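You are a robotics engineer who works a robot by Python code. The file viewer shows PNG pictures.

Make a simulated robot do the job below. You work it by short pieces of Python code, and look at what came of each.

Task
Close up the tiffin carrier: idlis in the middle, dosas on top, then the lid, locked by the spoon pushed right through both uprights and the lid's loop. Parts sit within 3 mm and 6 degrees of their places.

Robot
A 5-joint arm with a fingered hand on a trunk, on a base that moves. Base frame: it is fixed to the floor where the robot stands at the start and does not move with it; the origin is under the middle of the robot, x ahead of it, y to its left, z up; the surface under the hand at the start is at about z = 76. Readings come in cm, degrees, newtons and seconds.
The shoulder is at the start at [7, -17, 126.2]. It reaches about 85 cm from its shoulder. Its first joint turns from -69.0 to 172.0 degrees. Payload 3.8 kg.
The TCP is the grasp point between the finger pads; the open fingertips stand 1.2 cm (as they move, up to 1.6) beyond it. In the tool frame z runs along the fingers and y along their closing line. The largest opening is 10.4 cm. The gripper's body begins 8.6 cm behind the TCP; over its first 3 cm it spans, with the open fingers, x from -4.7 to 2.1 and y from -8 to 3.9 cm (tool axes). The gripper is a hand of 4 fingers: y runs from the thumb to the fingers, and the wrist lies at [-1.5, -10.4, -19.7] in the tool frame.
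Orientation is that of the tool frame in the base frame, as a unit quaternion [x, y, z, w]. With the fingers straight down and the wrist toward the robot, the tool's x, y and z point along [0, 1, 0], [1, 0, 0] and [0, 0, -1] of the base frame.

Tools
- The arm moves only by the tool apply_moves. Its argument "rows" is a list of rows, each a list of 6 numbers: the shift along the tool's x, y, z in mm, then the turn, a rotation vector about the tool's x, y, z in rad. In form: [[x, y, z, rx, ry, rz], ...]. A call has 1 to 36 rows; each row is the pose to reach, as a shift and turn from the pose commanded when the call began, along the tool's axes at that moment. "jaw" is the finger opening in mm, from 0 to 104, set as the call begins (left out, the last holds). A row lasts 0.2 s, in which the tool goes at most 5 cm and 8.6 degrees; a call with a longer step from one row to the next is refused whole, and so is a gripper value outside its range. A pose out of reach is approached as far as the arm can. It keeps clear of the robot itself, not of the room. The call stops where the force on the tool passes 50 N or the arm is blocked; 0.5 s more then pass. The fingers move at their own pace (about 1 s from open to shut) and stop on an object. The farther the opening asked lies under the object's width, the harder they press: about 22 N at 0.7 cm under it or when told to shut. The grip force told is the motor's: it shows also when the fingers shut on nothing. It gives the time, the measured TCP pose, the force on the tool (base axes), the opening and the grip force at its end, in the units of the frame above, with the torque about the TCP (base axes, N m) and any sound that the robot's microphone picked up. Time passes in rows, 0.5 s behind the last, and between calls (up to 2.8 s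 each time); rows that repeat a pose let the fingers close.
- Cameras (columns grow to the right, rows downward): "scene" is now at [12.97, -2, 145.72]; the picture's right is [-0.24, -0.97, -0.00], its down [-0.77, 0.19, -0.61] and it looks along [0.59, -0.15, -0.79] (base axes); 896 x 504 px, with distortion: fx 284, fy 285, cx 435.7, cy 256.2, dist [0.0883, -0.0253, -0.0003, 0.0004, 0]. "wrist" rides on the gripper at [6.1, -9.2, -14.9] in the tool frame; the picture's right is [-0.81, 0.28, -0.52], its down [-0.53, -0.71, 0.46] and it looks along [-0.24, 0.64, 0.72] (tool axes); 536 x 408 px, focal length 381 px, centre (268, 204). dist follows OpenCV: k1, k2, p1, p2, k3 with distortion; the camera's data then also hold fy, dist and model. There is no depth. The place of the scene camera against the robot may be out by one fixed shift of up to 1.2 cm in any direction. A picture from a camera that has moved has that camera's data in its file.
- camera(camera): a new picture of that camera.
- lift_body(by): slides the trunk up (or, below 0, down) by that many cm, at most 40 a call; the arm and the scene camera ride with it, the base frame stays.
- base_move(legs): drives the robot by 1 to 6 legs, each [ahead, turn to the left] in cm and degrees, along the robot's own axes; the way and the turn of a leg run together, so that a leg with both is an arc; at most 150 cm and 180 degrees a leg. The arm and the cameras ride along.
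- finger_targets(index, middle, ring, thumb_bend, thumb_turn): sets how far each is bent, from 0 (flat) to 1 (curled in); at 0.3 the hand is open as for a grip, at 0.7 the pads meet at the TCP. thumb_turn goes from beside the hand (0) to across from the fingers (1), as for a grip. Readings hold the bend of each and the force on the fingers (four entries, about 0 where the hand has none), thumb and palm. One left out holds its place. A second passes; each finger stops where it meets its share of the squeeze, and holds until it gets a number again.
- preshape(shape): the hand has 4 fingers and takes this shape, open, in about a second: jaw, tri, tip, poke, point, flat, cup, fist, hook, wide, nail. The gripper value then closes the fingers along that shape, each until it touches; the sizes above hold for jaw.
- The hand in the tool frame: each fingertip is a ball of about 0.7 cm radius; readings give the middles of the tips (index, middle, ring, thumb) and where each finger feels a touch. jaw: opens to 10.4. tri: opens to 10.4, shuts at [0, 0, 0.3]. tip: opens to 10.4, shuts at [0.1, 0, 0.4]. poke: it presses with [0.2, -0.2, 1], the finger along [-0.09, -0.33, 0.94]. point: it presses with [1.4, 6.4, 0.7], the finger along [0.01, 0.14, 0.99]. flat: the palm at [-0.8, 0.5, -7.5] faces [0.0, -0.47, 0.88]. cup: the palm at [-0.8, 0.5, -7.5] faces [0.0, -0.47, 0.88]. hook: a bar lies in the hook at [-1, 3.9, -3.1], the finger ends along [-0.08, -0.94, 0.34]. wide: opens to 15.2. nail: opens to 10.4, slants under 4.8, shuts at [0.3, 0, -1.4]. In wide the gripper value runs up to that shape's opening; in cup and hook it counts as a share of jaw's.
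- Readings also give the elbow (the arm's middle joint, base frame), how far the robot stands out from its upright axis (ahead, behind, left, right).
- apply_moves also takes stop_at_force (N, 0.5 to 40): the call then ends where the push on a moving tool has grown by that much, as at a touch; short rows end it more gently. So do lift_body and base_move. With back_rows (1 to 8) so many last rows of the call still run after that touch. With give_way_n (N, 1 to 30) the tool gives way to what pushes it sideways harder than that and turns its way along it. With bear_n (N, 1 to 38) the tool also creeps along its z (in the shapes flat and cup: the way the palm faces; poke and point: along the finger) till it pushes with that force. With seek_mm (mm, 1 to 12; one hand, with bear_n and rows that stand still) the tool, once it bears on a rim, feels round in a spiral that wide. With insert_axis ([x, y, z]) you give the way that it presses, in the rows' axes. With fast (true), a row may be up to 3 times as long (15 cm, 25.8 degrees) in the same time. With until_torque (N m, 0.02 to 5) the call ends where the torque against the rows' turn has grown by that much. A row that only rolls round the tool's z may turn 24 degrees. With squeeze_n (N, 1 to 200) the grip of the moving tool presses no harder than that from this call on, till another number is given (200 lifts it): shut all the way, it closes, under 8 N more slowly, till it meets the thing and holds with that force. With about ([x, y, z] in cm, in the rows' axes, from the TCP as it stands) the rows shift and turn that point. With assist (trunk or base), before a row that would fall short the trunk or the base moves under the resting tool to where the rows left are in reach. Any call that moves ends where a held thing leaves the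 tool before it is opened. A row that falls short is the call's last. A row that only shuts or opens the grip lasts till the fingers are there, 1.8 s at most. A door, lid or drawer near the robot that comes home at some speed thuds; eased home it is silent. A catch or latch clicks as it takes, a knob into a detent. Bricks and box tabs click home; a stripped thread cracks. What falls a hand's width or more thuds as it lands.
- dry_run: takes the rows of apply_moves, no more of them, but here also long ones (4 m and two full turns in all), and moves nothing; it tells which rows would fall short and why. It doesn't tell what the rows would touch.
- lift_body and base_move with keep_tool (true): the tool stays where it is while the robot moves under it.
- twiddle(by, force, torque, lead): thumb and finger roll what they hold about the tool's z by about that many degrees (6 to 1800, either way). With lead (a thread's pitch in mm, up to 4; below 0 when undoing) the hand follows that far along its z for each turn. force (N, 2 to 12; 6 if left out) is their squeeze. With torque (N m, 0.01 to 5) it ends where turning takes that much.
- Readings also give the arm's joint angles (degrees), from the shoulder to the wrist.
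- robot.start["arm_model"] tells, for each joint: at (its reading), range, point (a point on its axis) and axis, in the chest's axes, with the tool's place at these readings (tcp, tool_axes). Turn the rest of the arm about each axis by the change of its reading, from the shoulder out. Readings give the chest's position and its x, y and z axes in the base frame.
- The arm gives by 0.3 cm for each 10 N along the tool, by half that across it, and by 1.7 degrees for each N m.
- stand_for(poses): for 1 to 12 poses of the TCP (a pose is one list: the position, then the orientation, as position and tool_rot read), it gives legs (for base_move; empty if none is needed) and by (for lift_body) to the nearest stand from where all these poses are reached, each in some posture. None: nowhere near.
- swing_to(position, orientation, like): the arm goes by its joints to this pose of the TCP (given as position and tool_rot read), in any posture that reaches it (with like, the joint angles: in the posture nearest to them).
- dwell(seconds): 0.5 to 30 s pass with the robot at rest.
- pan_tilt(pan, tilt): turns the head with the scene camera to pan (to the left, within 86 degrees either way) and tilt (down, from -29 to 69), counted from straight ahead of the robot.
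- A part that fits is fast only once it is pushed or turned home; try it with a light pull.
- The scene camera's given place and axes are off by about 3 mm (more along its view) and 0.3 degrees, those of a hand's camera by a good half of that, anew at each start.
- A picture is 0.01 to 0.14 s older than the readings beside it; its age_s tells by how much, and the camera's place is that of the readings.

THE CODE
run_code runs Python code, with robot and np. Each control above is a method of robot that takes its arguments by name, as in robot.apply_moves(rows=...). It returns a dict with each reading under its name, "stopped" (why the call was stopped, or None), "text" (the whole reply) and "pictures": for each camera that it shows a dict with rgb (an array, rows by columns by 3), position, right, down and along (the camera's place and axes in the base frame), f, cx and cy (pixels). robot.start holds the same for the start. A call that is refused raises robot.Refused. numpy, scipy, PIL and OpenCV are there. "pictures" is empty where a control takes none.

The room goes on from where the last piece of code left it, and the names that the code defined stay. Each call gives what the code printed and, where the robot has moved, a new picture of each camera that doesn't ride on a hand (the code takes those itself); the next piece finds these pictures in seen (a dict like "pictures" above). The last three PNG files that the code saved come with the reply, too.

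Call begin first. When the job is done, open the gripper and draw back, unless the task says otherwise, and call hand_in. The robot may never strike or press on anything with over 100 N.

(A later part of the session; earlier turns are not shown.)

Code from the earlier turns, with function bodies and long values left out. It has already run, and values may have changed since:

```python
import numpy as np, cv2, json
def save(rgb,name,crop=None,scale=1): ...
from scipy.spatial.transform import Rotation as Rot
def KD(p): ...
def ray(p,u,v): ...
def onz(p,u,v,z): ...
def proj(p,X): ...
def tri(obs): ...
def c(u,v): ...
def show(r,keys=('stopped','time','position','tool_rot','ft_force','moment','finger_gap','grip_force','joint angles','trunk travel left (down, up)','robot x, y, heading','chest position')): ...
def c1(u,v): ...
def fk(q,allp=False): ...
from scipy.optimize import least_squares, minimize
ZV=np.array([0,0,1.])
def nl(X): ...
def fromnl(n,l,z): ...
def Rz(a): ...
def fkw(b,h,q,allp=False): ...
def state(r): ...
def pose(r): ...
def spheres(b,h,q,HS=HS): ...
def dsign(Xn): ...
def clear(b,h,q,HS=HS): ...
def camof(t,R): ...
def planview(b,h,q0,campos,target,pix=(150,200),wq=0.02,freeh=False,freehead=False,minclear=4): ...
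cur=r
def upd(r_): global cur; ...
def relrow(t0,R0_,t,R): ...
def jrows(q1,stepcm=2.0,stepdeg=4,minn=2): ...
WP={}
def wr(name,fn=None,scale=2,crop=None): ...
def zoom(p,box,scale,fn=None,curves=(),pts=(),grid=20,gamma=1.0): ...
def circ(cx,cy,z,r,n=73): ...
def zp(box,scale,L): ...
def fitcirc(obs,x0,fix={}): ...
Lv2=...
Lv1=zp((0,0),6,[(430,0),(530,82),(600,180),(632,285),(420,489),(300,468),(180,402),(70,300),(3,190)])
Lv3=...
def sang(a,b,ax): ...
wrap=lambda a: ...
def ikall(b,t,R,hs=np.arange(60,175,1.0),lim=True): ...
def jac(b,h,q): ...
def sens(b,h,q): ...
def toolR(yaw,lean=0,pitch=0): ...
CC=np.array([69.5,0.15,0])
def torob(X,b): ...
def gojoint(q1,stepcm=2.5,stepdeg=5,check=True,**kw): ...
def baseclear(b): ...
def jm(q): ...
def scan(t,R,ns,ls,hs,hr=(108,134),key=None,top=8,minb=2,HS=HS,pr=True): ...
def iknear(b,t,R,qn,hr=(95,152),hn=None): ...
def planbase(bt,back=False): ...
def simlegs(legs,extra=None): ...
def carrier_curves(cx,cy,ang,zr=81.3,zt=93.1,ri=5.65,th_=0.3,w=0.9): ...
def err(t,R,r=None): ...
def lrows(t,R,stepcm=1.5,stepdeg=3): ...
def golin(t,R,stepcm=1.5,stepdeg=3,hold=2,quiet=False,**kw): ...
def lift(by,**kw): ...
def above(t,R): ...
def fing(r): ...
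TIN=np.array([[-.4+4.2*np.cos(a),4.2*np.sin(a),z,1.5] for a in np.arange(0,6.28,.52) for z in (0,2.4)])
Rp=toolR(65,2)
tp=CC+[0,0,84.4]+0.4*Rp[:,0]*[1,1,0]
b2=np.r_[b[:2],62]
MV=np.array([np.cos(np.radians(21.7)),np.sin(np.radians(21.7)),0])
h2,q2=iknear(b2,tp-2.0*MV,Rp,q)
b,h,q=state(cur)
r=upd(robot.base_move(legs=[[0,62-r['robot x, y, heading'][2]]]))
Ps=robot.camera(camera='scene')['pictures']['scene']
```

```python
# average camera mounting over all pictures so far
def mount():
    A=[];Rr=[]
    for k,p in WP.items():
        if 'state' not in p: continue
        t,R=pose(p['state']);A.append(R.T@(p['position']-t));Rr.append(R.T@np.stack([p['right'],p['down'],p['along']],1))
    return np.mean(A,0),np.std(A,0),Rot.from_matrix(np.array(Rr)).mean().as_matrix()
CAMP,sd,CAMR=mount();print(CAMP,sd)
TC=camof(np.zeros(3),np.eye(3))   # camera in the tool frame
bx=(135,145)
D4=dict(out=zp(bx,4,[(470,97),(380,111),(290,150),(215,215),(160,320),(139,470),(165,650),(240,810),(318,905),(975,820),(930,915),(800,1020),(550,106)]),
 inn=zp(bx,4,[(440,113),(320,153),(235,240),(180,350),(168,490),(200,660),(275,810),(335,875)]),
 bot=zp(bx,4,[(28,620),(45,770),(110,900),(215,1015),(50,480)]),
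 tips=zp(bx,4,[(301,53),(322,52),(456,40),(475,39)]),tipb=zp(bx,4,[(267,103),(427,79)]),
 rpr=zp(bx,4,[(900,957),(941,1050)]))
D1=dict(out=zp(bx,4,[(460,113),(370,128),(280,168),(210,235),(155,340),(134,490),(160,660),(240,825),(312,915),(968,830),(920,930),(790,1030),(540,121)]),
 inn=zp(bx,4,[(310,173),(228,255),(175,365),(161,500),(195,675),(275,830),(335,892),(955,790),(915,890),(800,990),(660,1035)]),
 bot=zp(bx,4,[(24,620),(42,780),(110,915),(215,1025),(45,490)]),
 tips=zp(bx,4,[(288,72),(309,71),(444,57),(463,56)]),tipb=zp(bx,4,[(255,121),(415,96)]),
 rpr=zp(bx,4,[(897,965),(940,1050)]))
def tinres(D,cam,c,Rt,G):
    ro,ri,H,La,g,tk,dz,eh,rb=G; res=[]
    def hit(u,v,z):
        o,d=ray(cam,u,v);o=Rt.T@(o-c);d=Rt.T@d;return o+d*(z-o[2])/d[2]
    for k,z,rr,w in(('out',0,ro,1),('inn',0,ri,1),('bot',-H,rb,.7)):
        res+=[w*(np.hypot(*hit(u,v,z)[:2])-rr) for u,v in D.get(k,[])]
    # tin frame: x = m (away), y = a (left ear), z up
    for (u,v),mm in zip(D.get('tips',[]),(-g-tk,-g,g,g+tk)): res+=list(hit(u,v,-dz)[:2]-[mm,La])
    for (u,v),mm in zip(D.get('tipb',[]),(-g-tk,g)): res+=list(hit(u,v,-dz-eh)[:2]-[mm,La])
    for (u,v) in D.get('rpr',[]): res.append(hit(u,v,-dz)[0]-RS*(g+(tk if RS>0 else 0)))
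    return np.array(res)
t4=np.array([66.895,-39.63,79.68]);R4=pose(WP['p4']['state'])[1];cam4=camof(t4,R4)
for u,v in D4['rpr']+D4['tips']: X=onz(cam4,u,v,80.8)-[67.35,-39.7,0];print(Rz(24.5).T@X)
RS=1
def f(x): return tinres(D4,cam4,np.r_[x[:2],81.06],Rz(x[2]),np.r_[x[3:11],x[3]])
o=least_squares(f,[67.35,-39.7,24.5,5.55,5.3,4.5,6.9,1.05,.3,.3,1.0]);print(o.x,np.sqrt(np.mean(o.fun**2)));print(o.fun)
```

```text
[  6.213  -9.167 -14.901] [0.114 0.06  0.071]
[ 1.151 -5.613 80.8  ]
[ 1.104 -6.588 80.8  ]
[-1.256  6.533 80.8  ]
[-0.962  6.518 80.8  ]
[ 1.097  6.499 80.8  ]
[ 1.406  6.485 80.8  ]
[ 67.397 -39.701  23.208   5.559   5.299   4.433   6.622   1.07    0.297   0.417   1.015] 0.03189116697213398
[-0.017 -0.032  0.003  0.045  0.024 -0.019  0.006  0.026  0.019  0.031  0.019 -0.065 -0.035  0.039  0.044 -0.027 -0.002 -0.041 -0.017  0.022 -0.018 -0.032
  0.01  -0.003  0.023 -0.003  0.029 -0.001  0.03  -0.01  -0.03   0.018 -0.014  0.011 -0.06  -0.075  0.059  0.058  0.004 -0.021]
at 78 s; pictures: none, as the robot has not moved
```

```python
G=np.r_[o.x[3:11],o.x[3]]
c4=R4.T@(np.r_[o.x[:2],81.06]-t4);Rt4=R4.T@Rz(o.x[2]);print(c4)
def fittin(D,c0,Rt0,G=G):
    f=lambda x:tinres(D,TC,c0+x[:3],Rt0@Rot.from_rotvec(x[3:]).as_matrix(),G)
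    o=least_squares(f,np.zeros(6),loss='soft_l1',f_scale=.05)
    print('rms',np.sqrt(np.mean(o.fun**2)),'d',o.x[:3],np.degrees(o.x[3:]))
    return c0+o.x[:3],Rt0@Rot.from_rotvec(o.x[3:]).as_matrix()
ct,Rt=fittin(D1,c4,Rt4);print(ct)
t,R=pose(cur);print('tin now',t+R@ct,Rot.from_matrix(R@Rt).as_euler('ZYX',degrees=True))
# smoothed cameras
def smcam(k):
    p=WP[k];t,R=pose(p['state']);C=np.stack([p['right'],p['down'],p['along']],1)
    q=dict(p);q['position']=(p['position']+t+C@CAMR.T@CAMP)/2;return q
Lp0=zp((120,25),7,[(110,620),(140,535),(200,500),(270,494),(400,525),(480,590),(570,770),(530,838),(420,866),(300,848),(200,790),(135,705)])
Lq0=zp((0,0),2,[(199,745),(206,700),(228,663),(265,632),(205,790),(215,812)])
obs=[(smcam('v1'),Lv1),(smcam('v2'),Lv2),(smcam('v3'),Lv3),(smcam('p0'),Lp0)]
print(fitcirc(obs,[69.5,0,81,5.5]))
for ob in obs+[(smcam('q0'),Lq0)]: print(fitcirc([ob],[69.5,0,81,5.5],{2:81.1,3:5.56}))
UR=tri([(smcam('v2'),*zp((10,60),6,[(880,810)])[0]),(smcam('v1'),*zp((0,0),6,[(779,186)])[0]),(smcam('v3'),*zp((15,150),6,[(850,843)])[0]),(smcam('p0'),*zp((160,30),12,[(565,852)])[0])])
UL=tri([(smcam('v2'),*zp((10,60),6,[(522,103)])[0]),(smcam('v3'),*zp((15,150),6,[(567,114)])[0]),(smcam('p0'),*zp((160,30),12,[(258,112)])[0])]);print(UR,UL)
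d=UL[0]-UR[0];print((UL[0]+UR[0])/2,np.linalg.norm(d),np.degrees(np.arctan2(d[1],d[0])))
```

```text
[-0.443  0.127 -1.396]
rms 0.0286349594726939 d [-0.054 -0.036  0.225] [-0.733 -0.046  0.625]
[-0.496  0.091 -1.171]
tin now [ 67.945  -0.226 100.783] [21.026 -0.003 -0.765]
(array([69.623,  0.174, 81.254,  5.51 ]), np.float64(0.10791623308496355))
(array([69.693,  0.319, 81.1  ,  5.56 ]), np.float64(0.056693818951768116))
(array([69.758,  0.255, 81.1  ,  5.56 ]), np.float64(0.03292761050250035))
(array([69.711,  0.166, 81.1  ,  5.56 ]), np.float64(0.05659763653195168))
(array([69.519,  0.268, 81.1  ,  5.56 ]), np.float64(0.1588655615117995))
(array([69.694,  0.261, 81.1  ,  5.56 ]), np.float64(0.04940334026827982))
(array([71.573, -5.308, 92.972]), [0.07841771684593313, 0.11661677690280496, 0.10471606986567364, 0.21967459581094353]) (array([67.27 ,  5.446, 93.056]), [0.09126140282586491, 0.08841573087779507, 0.11829770161903816])
[69.422  0.069 93.014] 11.583918599744344 111.80906558068467
at 78 s; pictures: none, as the robot has not moved
```

```python
CC=np.array([69.62,0.19,0]); CANG=21.8
MV=np.array([np.cos(np.radians(CANG)),np.sin(np.radians(CANG)),0]); AV=np.array([-MV[1],MV[0],0])
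def tinpose(dm,da,z,dyaw=0):
    R=Rz(CANG+dyaw)@Rt.T; return CC+dm*MV+da*AV+z*ZV-R@ct,R
def tinnow(r=None):
    t,R=pose(r or cur);X=t+R@ct-CC;return np.r_[X@MV,X@AV,X[2],Rot.from_matrix(Rz(CANG).T@R@Rt).as_euler('ZYX',degrees=True)]
golin(*tinpose(-2.5,0,100.8)); print(tinnow())
lift(98.4-tinnow()[2]); print(tinnow())
lift(-2.3,stop_at_force=2); print(tinnow()); fing(cur)
wr('q2','a.png')
Ps=robot.camera(camera='scene')['pictures']['scene']
zoom(Ps,(400,270,490,360),10,'c.png')
```

```text
stopped: None | time: 78.4 | position: [67.12, -0.32, 99.38] | tool_rot: [0.212, 0.977, 0.007, -0.018] | ft_force: [0.4, 0.5, -1.5] | moment: [0.01, 0.01, 0.0] | finger_gap: 9.86 | grip_force: 16.2 | joint angles: [-51.9, 103.9, 0.0, 99.3, 0.0, -5.4, 102.5] | trunk travel left (down, up): [-84.3, 9.7] | robot x, y, heading: [7.5, -16.6, 61.9] | chest position: [7.09, -16.85, 139.12]
  err [-0.354 -0.265  0.271  0.456  0.222  0.442]
[ -2.077   0.122 100.532  -0.442  -0.039  -0.506]
stopped: None | time: 79.4 | position: [67.06, -0.37, 97.39] | tool_rot: [0.213, 0.977, 0.006, -0.018] | ft_force: [-0.1, 0.5, -2.1] | moment: [0.02, 0.02, 0.0] | finger_gap: 9.86 | grip_force: 16.1 | joint angles: [-52.0, 104.0, 0.0, 99.3, 0.0, -5.4, 102.6] | trunk travel left (down, up): [-82.2, 11.8] | robot x, y, heading: [7.5, -16.6, 61.9] | chest position: [6.94, -16.68, 137.01]
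[-2.15   0.099 98.542 -0.552  0.026 -0.603]
stopped: None | time: 81.4 | position: [67.18, -0.36, 95.1] | tool_rot: [0.213, 0.977, 0.006, -0.018] | ft_force: [-0.3, 0.4, -1.1] | moment: [-0.06, 0.0, 0.03] | finger_gap: 9.86 | grip_force: 16.1 | joint angles: [-52.0, 104.0, 0.0, 99.2, 0.0, -5.3, 102.6] | trunk travel left (down, up): [-79.9, 14.1] | robot x, y, heading: [7.5, -16.6, 61.9] | chest position: [6.83, -16.85, 134.54]
[-2.035  0.063 96.252 -0.552  0.026 -0.603]
{'finger_gap': 9.86, 'grip_force': 16.1, 'bend': [0.29, 0.29, 0.32, 0.35, 0.97], 'finger forces': [10.2, 6.1, 4.1, 0.0, 20.0, 0.0], 'fingertips': [[0.61, 6.16, 0.13], [-1.07, 5.96, 0.41], [-2.64, 5.62, 0.09], [0.02, -5.92, 0.11]], 'touch': [[0.66, 5.56, -0.95], [-1.07, 5.59, 0.34], [-2.57, 5.26, 0.26], [0.02, -5.3, -1.2]]}
at 81 s; pictures: scene, a.png, c.png
```

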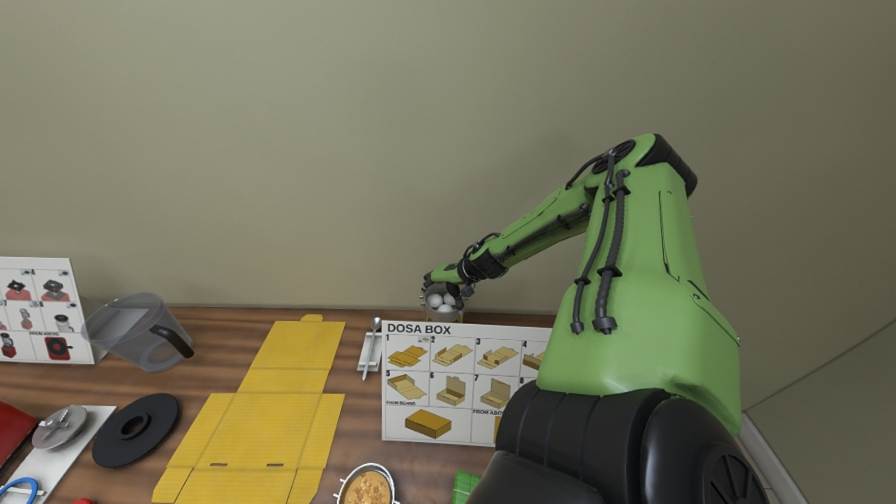

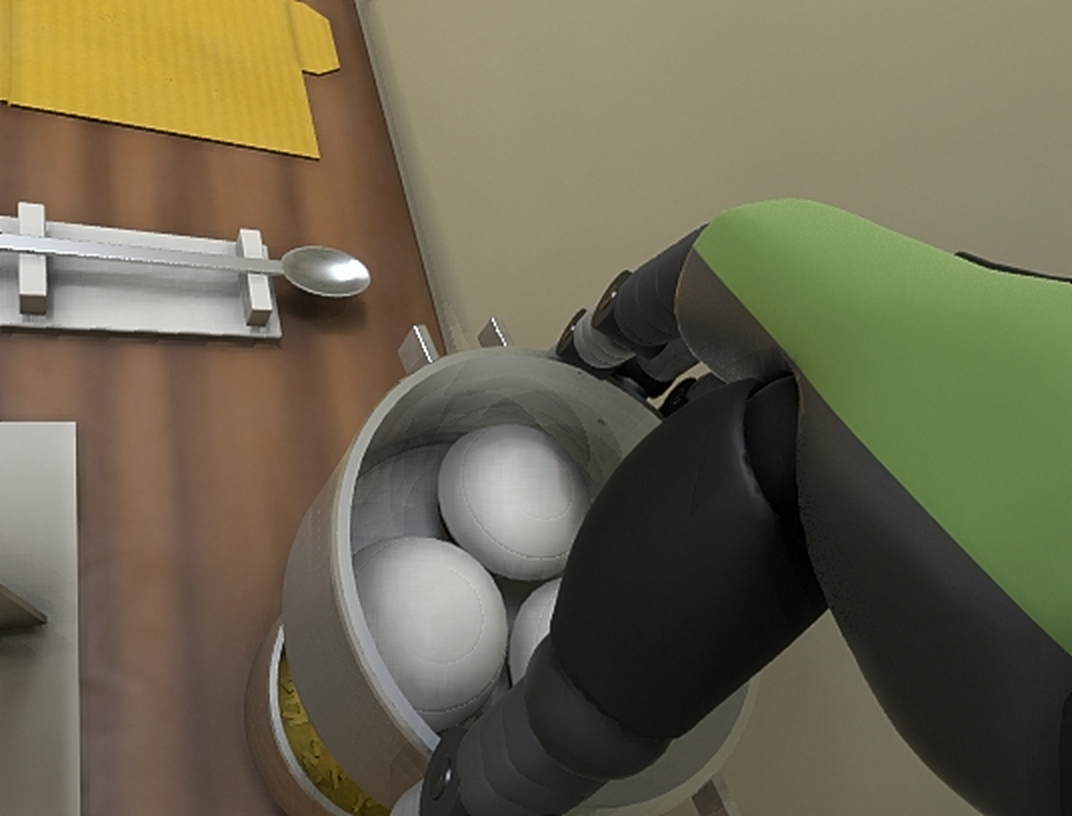

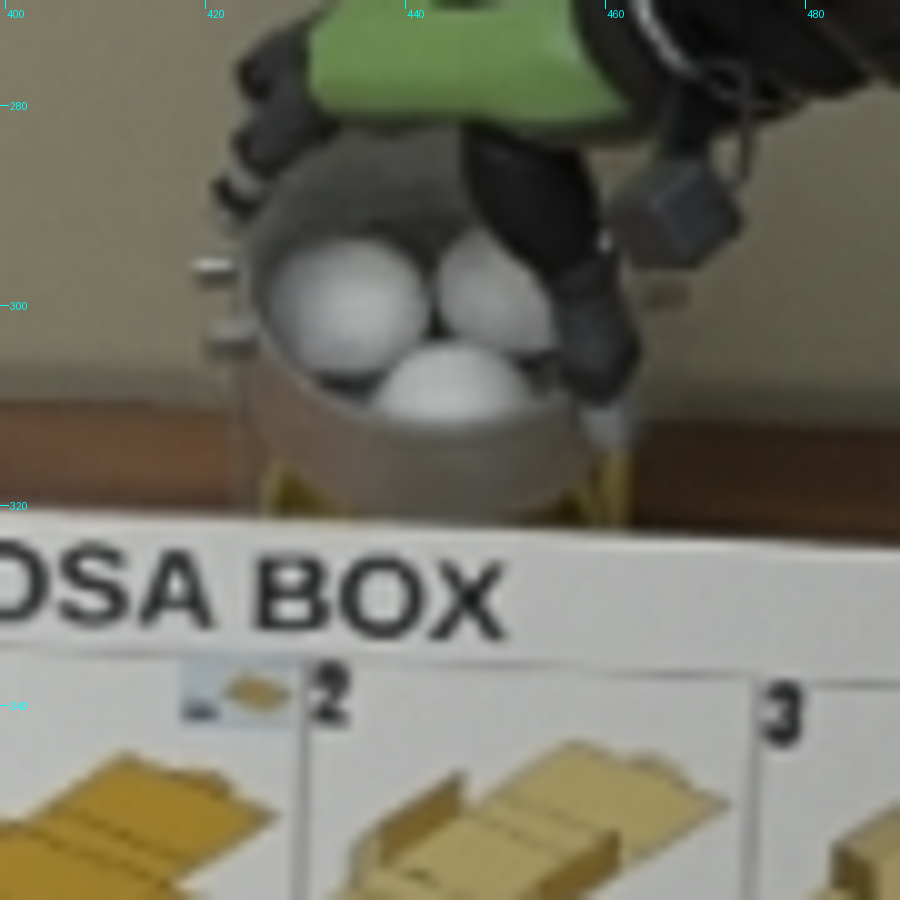

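```python
def mf(sec=0.8):
    r=upd(robot.dwell(seconds=sec)); return np.array(r.get('mean force',r['ft_force']))
def solve(e):
    b,h,q=state(cur); t0,R0_=fkw(b,h,q); t=t0+e[:3]; R=Rot.from_rotvec(np.radians(e[3:])).as_matrix()@R0_
    x=np.r_[q,h]
    for i in range(6):
        t1,R1=fkw(b,x[5],x[:5]); x=x+np.linalg.solve(jac(b,x[5],x[:5]),np.r_[t-t1,np.degrees(Rot.from_matrix(R@R1.T).as_rotvec())])
    return x[:5],x[5]-h
def dmove(e,order='auto',saf=None,step=0.5,nolift=False,minlift=0.04):
    q1,dh=solve(np.array(e,float)); kw={} if saf is None else dict(stop_at_force=saf)
    def L():
        if abs(dh)>minlift and not nolift:
            r=upd(robot.lift_body(by=float(dh),**kw))
            if r['stopped']: print('LIFT STOP',r['stopped']); return True
    def J():
        rows,cl=jrows(q1_rel(),step,1.5,1)
        r=upd(robot.apply_moves(rows=rows+[rows[-1]]*2,**kw))
        if r['stopped']: print('ARM STOP',r['stopped']); return True
    dq=q1-state(cur)[2]; q1_rel=lambda: state(cur)[2]+dq
    seq=[L,J] if (order=='lift' or (order=='auto' and dh>0)) else [J,L]
    for s_ in seq:
        if s_(): break
    return dh
def pmove(t,R,**kw): return dmove(err(t,R),**kw)
print(mf())
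pmove(*tinpose(-1.1,0,96.0),order='lift',saf=3); print(tinnow(),cur['ft_force'],mf())
pmove(*tinpose(-0.1,0,95.8),order='lift',saf=3); print(tinnow(),cur['ft_force'],mf()); fing(cur)
wr('q3','a.png')
Ps=robot.camera(camera='scene')['pictures']['scene']
zoom(Ps,(400,270,490,360),10,'c.png')
```

```text
[-0.12  0.04 -1.88]
[-1.019  0.082 95.879  0.027  0.048 -0.024] [-0.3, -1.0, -1.3] [-0.12 -0.08 -2.12]
[-0.172 -0.063 95.909  0.027  0.048 -0.024] [-0.1, -0.7, -2.1] [-0.09 -0.1  -1.91]
{'finger_gap': 9.84, 'grip_force': 16.6, 'bend': [0.28, 0.29, 0.32, 0.35, 0.97], 'finger forces': [10.3, 6.1, 5.1, 0.1, 20.4, 0.1], 'fingertips': [[0.61, 6.16, 0.13], [-1.07, 5.96, 0.41], [-2.64, 5.62, 0.09], [0.02, -5.92, 0.11]], 'touch': [[0.62, 5.5, -0.85], [-0.95, 5.58, 0.36], [-2.62, 5.3, 0.08], [-0.02, -5.24, -1.23]]}
at 88 s; pictures: scene, a.png, c.png
```

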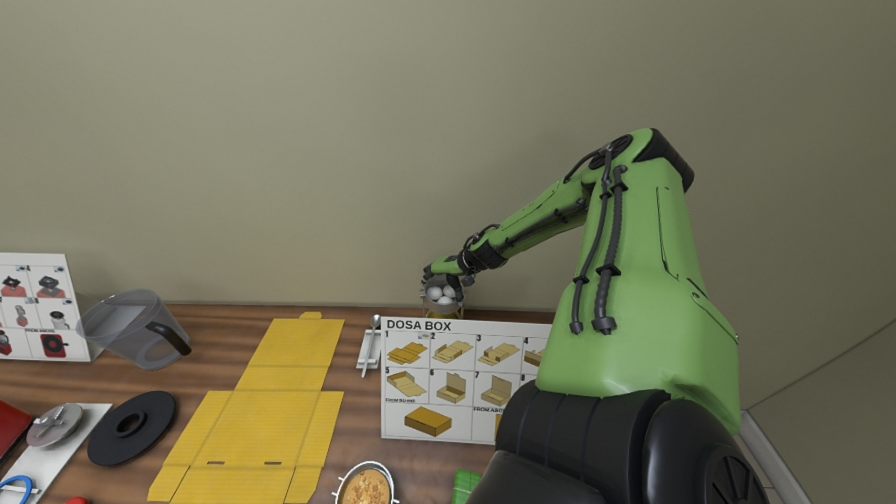

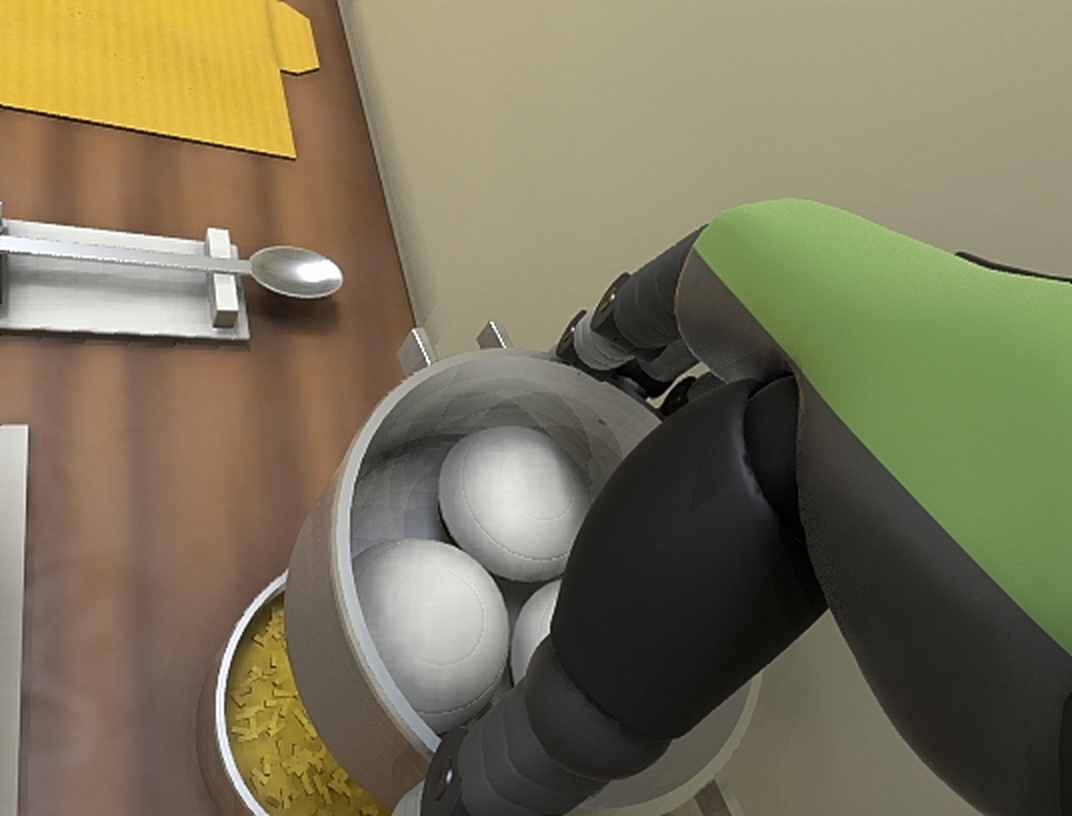

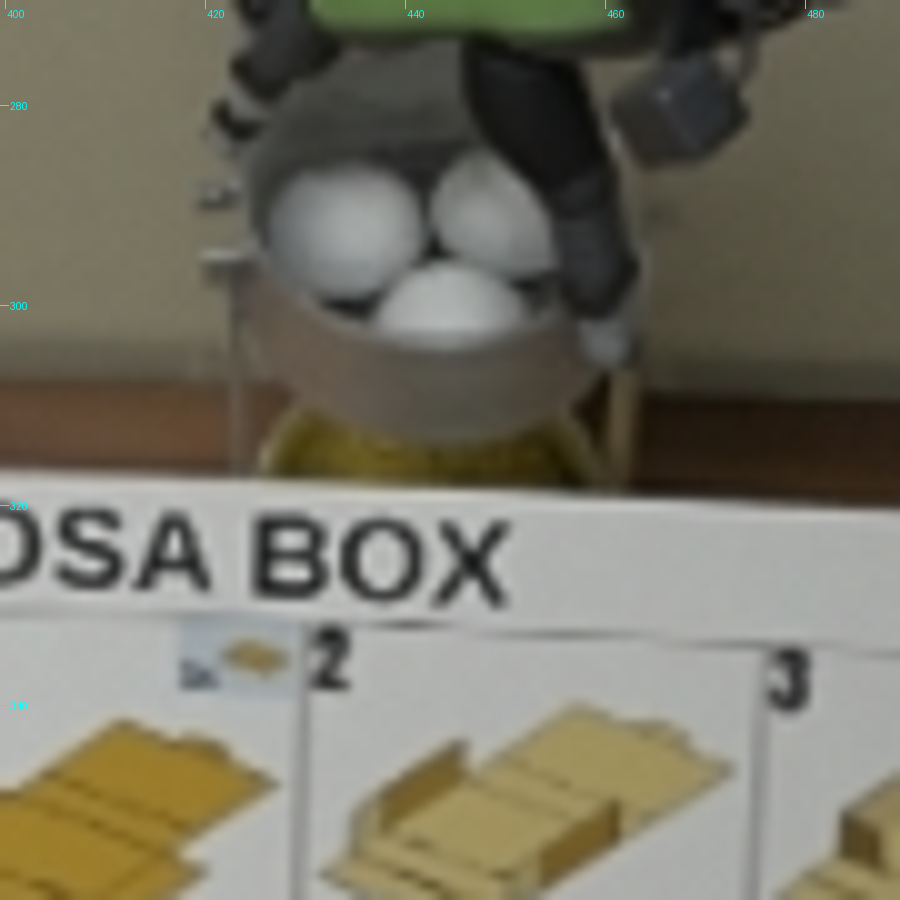

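```python
dmove(np.r_[0.1*MV+0.03*AV,0,0,0],saf=3)
lift(-3.7,stop_at_force=2.5); print(tinnow()); fing(cur)
wr('q4','a.png')
zoom(WP['q4'],(180,130,300,210),8,'b.png',gamma=.8)
zoom(WP['q4'],(310,340,410,408),8,'c.png',gamma=.7)
```

```text
stopped: None | time: 92.7 | position: [68.9, 0.31, 91.11] | tool_rot: [0.208, 0.978, 0.01, -0.021] | ft_force: [0.2, 0.7, -1.1] | moment: [0.01, 0.0, 0.0] | finger_gap: 9.85 | grip_force: 16.3 | joint angles: [-51.3, 105.5, 0.0, 95.4, 0.0, -0.7, 104.0] | trunk travel left (down, up): [-74.6, 19.4] | robot x, y, heading: [7.5, -16.6, 62.0] | chest position: [6.94, -16.74, 129.44]
[-0.185  0.04  92.259  0.027  0.048 -0.024]
{'finger_gap': 9.85, 'grip_force': 16.3, 'bend': [0.28, 0.29, 0.32, 0.35, 0.97], 'finger forces': [10.3, 6.3, 5.1, 0.1, 20.2, 0.0], 'fingertips': [[0.61, 6.16, 0.13], [-1.07, 5.96, 0.41], [-2.64, 5.62, 0.09], [0.02, -5.92, 0.11]], 'touch': [[0.59, 5.5, -0.95], [-0.97, 5.63, 0.43], [-2.56, 5.32, 0.08], [0.03, -5.33, -1.15]]}
at 93 s; pictures: scene, a.png, b.png, c.png
```

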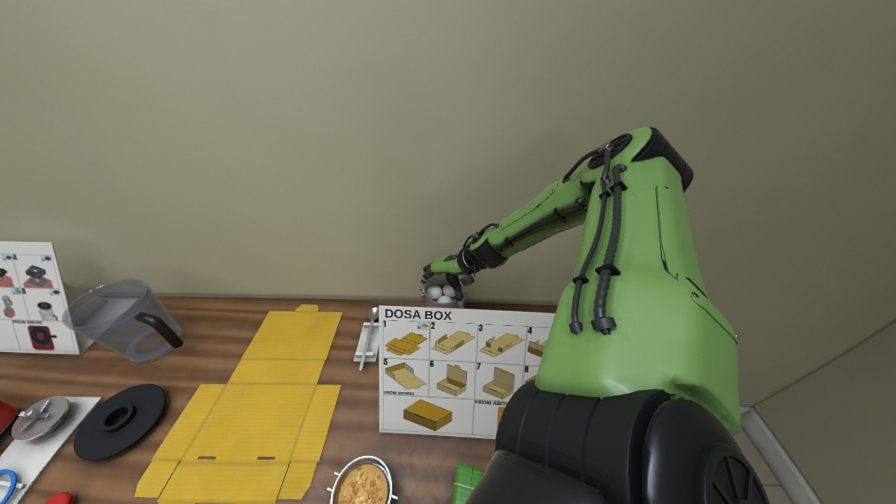

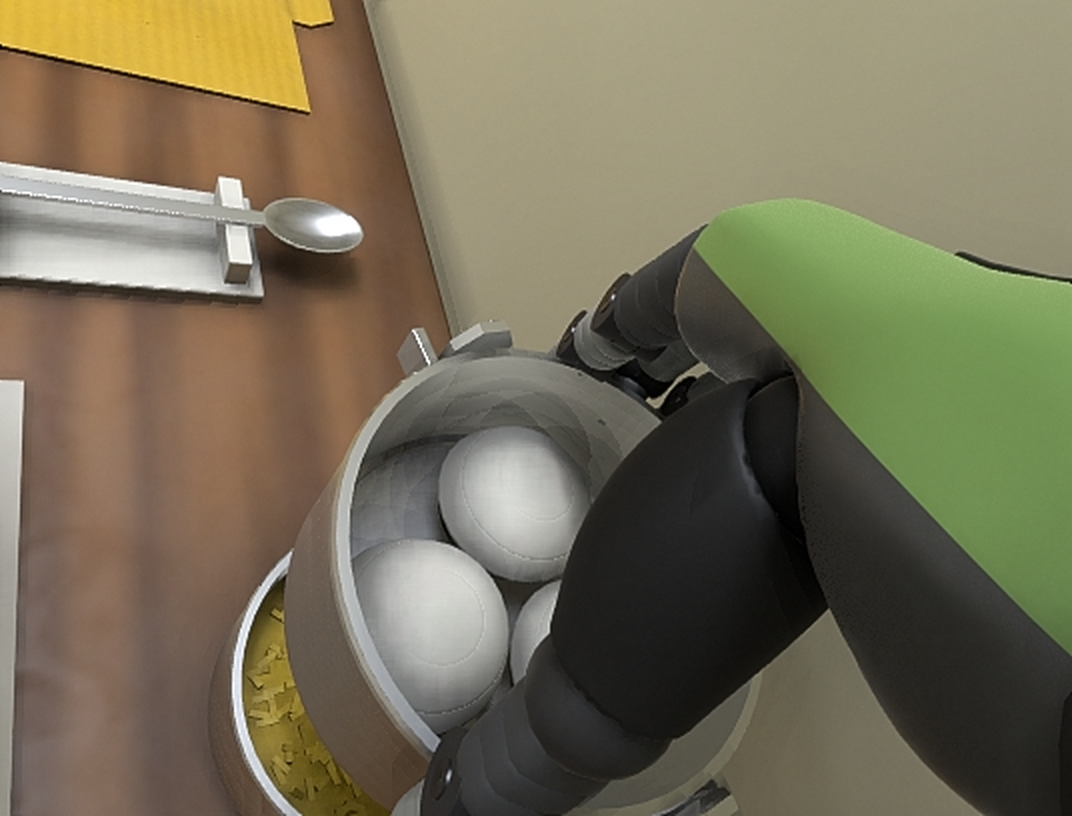

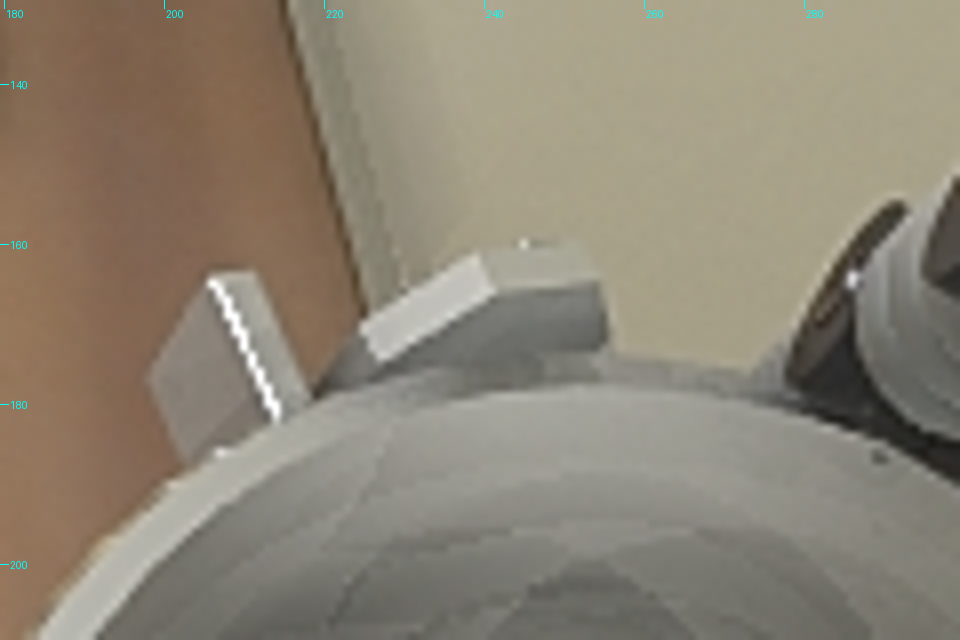

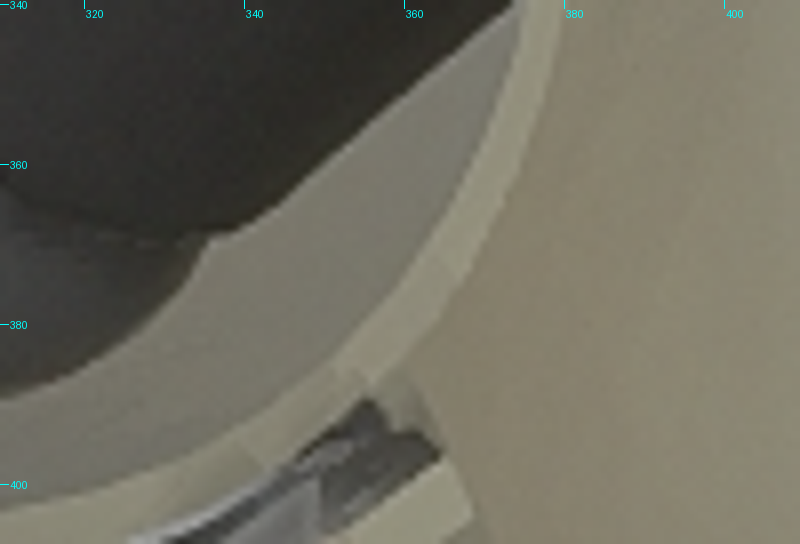

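```python
lift(-4.5,stop_at_force=3); print(tinnow(),clear(*state(cur)),mf())
wr('q5','a.png')
Ps=robot.camera(camera='scene')['pictures']['scene']
zoom(Ps,(380,220,540,340),6,'c.png')
```

```text
stopped: None | time: 96.0 | position: [68.95, 0.36, 86.51] | tool_rot: [0.208, 0.978, 0.01, -0.021] | ft_force: [1.1, 0.5, -2.3] | moment: [-0.03, 0.02, 0.01] | finger_gap: 9.85 | grip_force: 16.0 | joint angles: [-51.3, 105.4, 0.0, 95.4, 0.0, -0.8, 103.9] | trunk travel left (down, up): [-70.1, 23.9] | robot x, y, heading: [7.5, -16.6, 62.0] | chest position: [6.89, -16.84, 124.95]
[-0.12   0.067 87.659  0.027  0.048 -0.024] {'sign': np.float64(2.0621687266507873), 'wall': np.float64(1.9453340047792238), 'table': np.float64(9.316375683985697)} [ 0.58  0.26 -1.82]
at 97 s; pictures: scene, a.png, c.png
```

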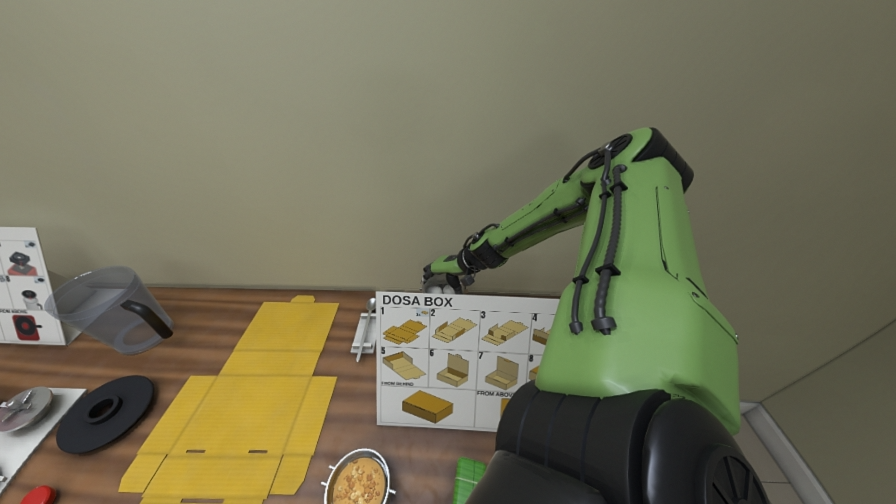

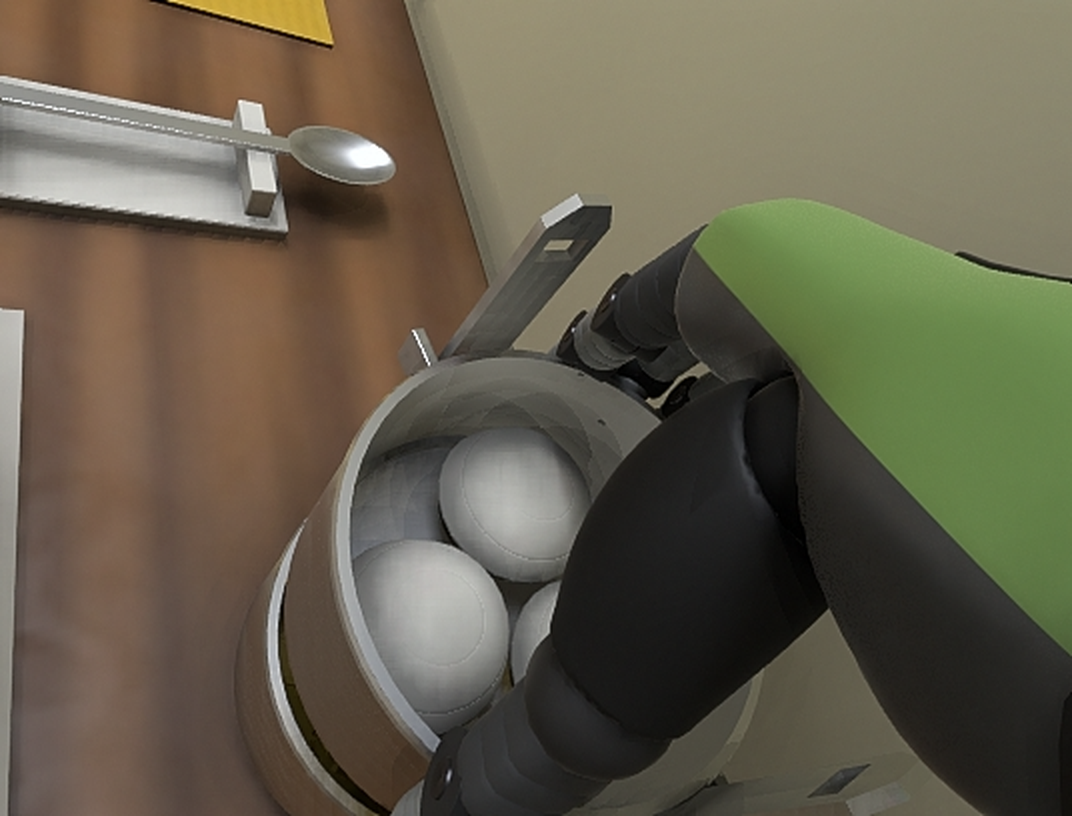

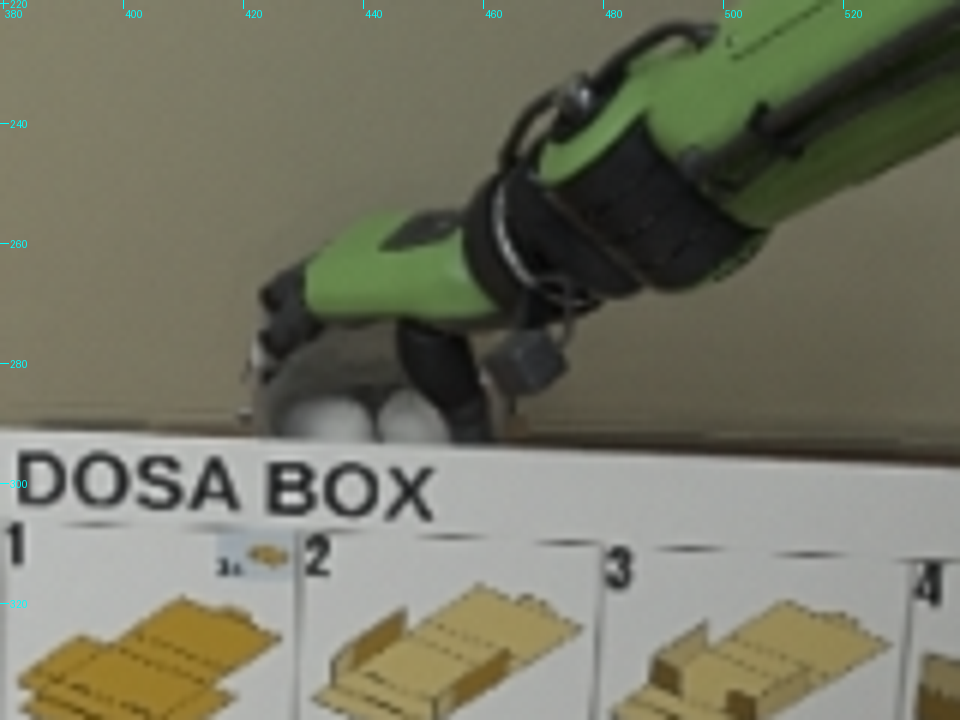

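```python
dmove(np.r_[0.08*MV,0,0,0],saf=3,nolift=True); print(tinnow(),mf())
lift(-1.4,stop_at_force=3); print(tinnow(),mf())
lift(-1.2,stop_at_force=3); print(tinnow(),mf()); fing(cur)
wr('q6','a.png')
```

```text
[ 0.08   0.03  87.699  0.027  0.048 -0.024] [-0.3   0.25 -1.62]
stopped: None | time: 100.1 | position: [69.09, 0.3, 85.08] | tool_rot: [0.208, 0.978, 0.01, -0.021] | ft_force: [-0.3, 0.2, -2.8] | moment: [-0.01, 0.02, 0.02] | finger_gap: 9.85 | grip_force: 16.6 | joint angles: [-51.3, 105.7, 0.0, 95.3, 0.0, -0.6, 104.2] | trunk travel left (down, up): [-68.7, 25.3] | robot x, y, heading: [7.5, -16.6, 61.9] | chest position: [6.93, -16.9, 123.39]
[-0.013 -0.04  86.229  0.027  0.048 -0.024] [ 0.02 -0.38 -2.13]
stopped: the force on the tool changed by as much as was asked; the commanded pose is now the measured one | time: 102.2 | position: [69.11, 0.36, 84.47] | tool_rot: [0.208, 0.978, 0.01, -0.022] | ft_force: [0.4, 0.5, -2.1] | moment: [0.06, 0.01, 0.0] | finger_gap: 9.82 | grip_force: 15.6 | joint angles: [-51.2, 105.5, 0.0, 95.2, 0.0, -0.5, 104.0] | trunk travel left (down, up): [-68.0, 26.0] | robot x, y, heading: [7.5, -16.59, 61.9] | chest position: [6.92, -16.74, 122.73]
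[ 0.03   0.007 85.617  0.028  0.143  0.04 ] [ 0.18 -0.3  -1.38]
{'finger_gap': 9.82, 'grip_force': 15.8, 'bend': [0.28, 0.29, 0.32, 0.35, 0.97], 'finger forces': [10.0, 6.2, 4.2, 0.1, 20.0, 0.0], 'fingertips': [[0.65, 6.25, 0.08], [-1.07, 5.96, 0.41], [-2.64, 5.62, 0.09], [0.02, -5.92, 0.11]], 'touch': [[0.63, 5.38, -0.87], [-0.99, 5.57, 0.46], [-2.56, 5.31, 0.09], [0.0, -5.25, -1.22]]}
at 103 s; pictures: scene, a.png
```

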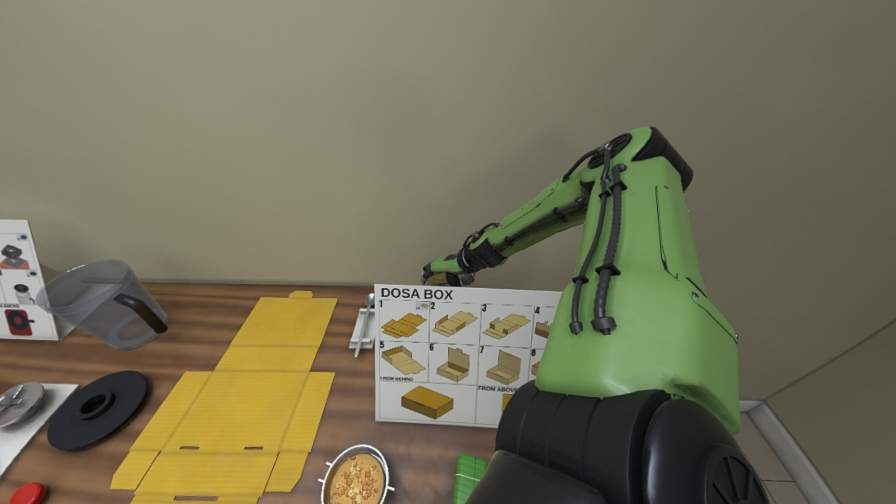

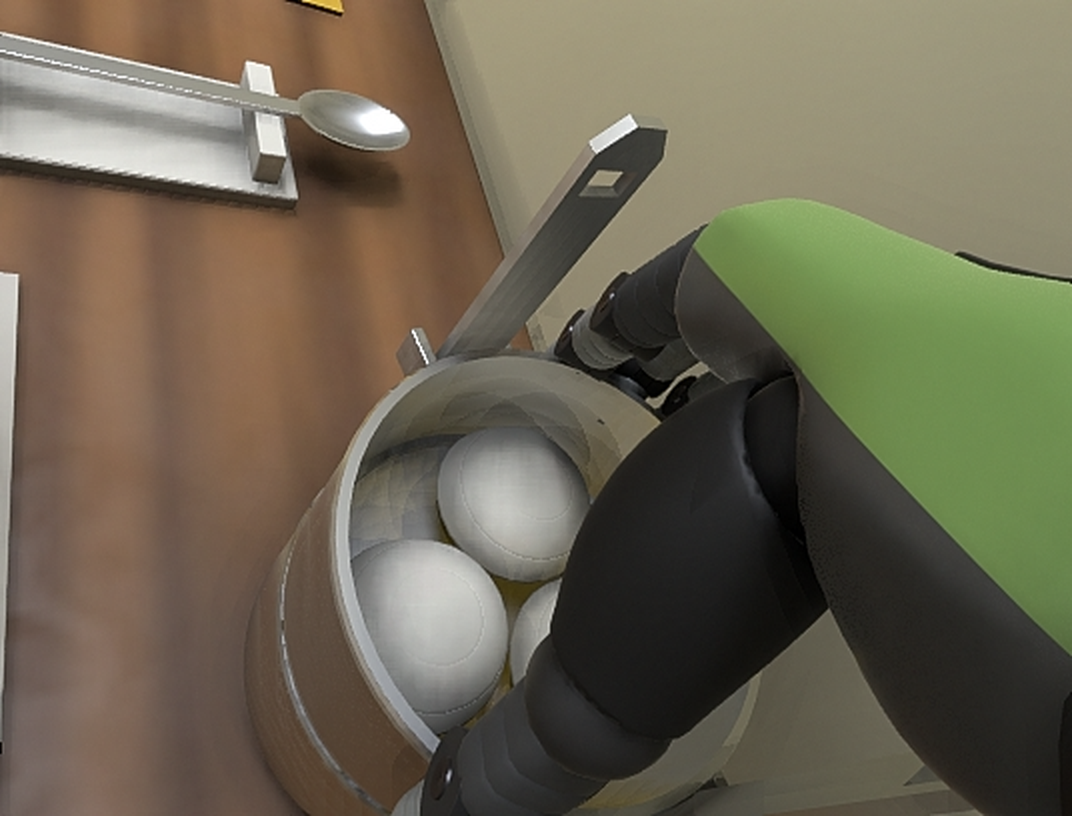

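```python
lift(-0.2); print(tinnow(),mf())
r=upd(robot.apply_moves(rows=[[0]*6]*6,jaw=122)); show(r); fing(r)
wr('q7','a.png')
lift(3,stop_at_force=3); print(mf())
wr('q8')
lift(9,stop_at_force=3)
wr('q9','b.png')
lift(10)
wr('q10','c.png')
```

```text
stopped: None | time: 103.9 | position: [69.12, 0.41, 84.42] | tool_rot: [0.208, 0.978, 0.012, -0.02] | ft_force: [1.0, -1.1, 1.6] | moment: [0.09, -0.03, 0.03] | finger_gap: 9.82 | grip_force: 16.2 | joint angles: [-51.0, 105.5, 0.0, 95.1, 0.0, -0.4, 104.0] | trunk travel left (down, up): [-67.8, 26.2] | robot x, y, heading: [7.5, -16.6, 61.9] | chest position: [6.84, -16.9, 122.48]
[ 0.051  0.048 85.569  0.021 -0.175  0.103] [-0.09 -1.36  3.13]
stopped: None | time: 107.4 | position: [69.17, 0.38, 84.35] | tool_rot: [0.207, 0.978, 0.013, -0.022] | ft_force: [0.2, 1.5, -0.2] | moment: [-0.01, -0.03, 0.0] | finger_gap: 12.35 | grip_force: 0.1 | joint angles: [-50.9, 105.4, 0.0, 95.1, 0.0, -0.4, 103.9] | trunk travel left (down, up): [-67.8, 26.2] | robot x, y, heading: [7.5, -16.6, 61.9] | chest position: [6.97, -16.88, 122.53]
{'finger_gap': 12.35, 'grip_force': 0.1, 'bend': [0.26, 0.25, 0.24, 0.0, 0.99], 'finger forces': [0.0, 0.1, 0.1, 0.0, 0.0, 0.0], 'fingertips': [[0.59, 6.81, -0.28], [-1.0, 6.83, -0.14], [-2.78, 6.96, -0.48], [-0.09, -6.89, -0.42]]}
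stopped: None | time: 109.8 | position: [69.38, 0.37, 87.23] | tool_rot: [0.206, 0.978, 0.013, -0.02] | ft_force: [0.0, 0.0, 1.0] | moment: [-0.01, -0.02, 0.01] | finger_gap: 12.35 | grip_force: 0.2 | joint angles: [-51.0, 105.4, 0.0, 95.1, 0.0, -0.4, 103.9] | trunk travel left (down, up): [-70.8, 23.2] | robot x, y, heading: [7.5, -16.6, 61.9] | chest position: [6.88, -16.83, 125.54]
[ 0.13 -0.12 -0.2 ]
stopped: None | time: 116.7 | position: [69.12, 0.47, 96.47] | tool_rot: [0.207, 0.978, 0.013, -0.021] | ft_force: [0.2, -0.3, 0.0] | moment: [0.01, -0.02, 0.0] | finger_gap: 12.35 | grip_force: 0.1 | joint angles: [-51.0, 105.6, 0.0, 95.2, 0.0, -0.4, 104.0] | trunk travel left (down, up): [-79.8, 14.2] | robot x, y, heading: [7.5, -16.6, 61.9] | chest position: [6.81, -16.99, 134.51]
stopped: None | time: 118.5 | position: [69.22, 0.42, 106.27] | tool_rot: [0.208, 0.978, 0.013, -0.021] | ft_force: [-0.1, 0.6, -1.3] | moment: [0.01, 0.01, 0.0] | finger_gap: 12.35 | grip_force: 0.1 | joint angles: [-51.0, 105.3, 0.0, 95.2, 0.0, -0.5, 103.8] | trunk travel left (down, up): [-89.8, 4.2] | robot x, y, heading: [7.5, -16.6, 61.9] | chest position: [6.9, -17.03, 144.49]
at 118 s; pictures: scene, a.png, b.png, c.png
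```

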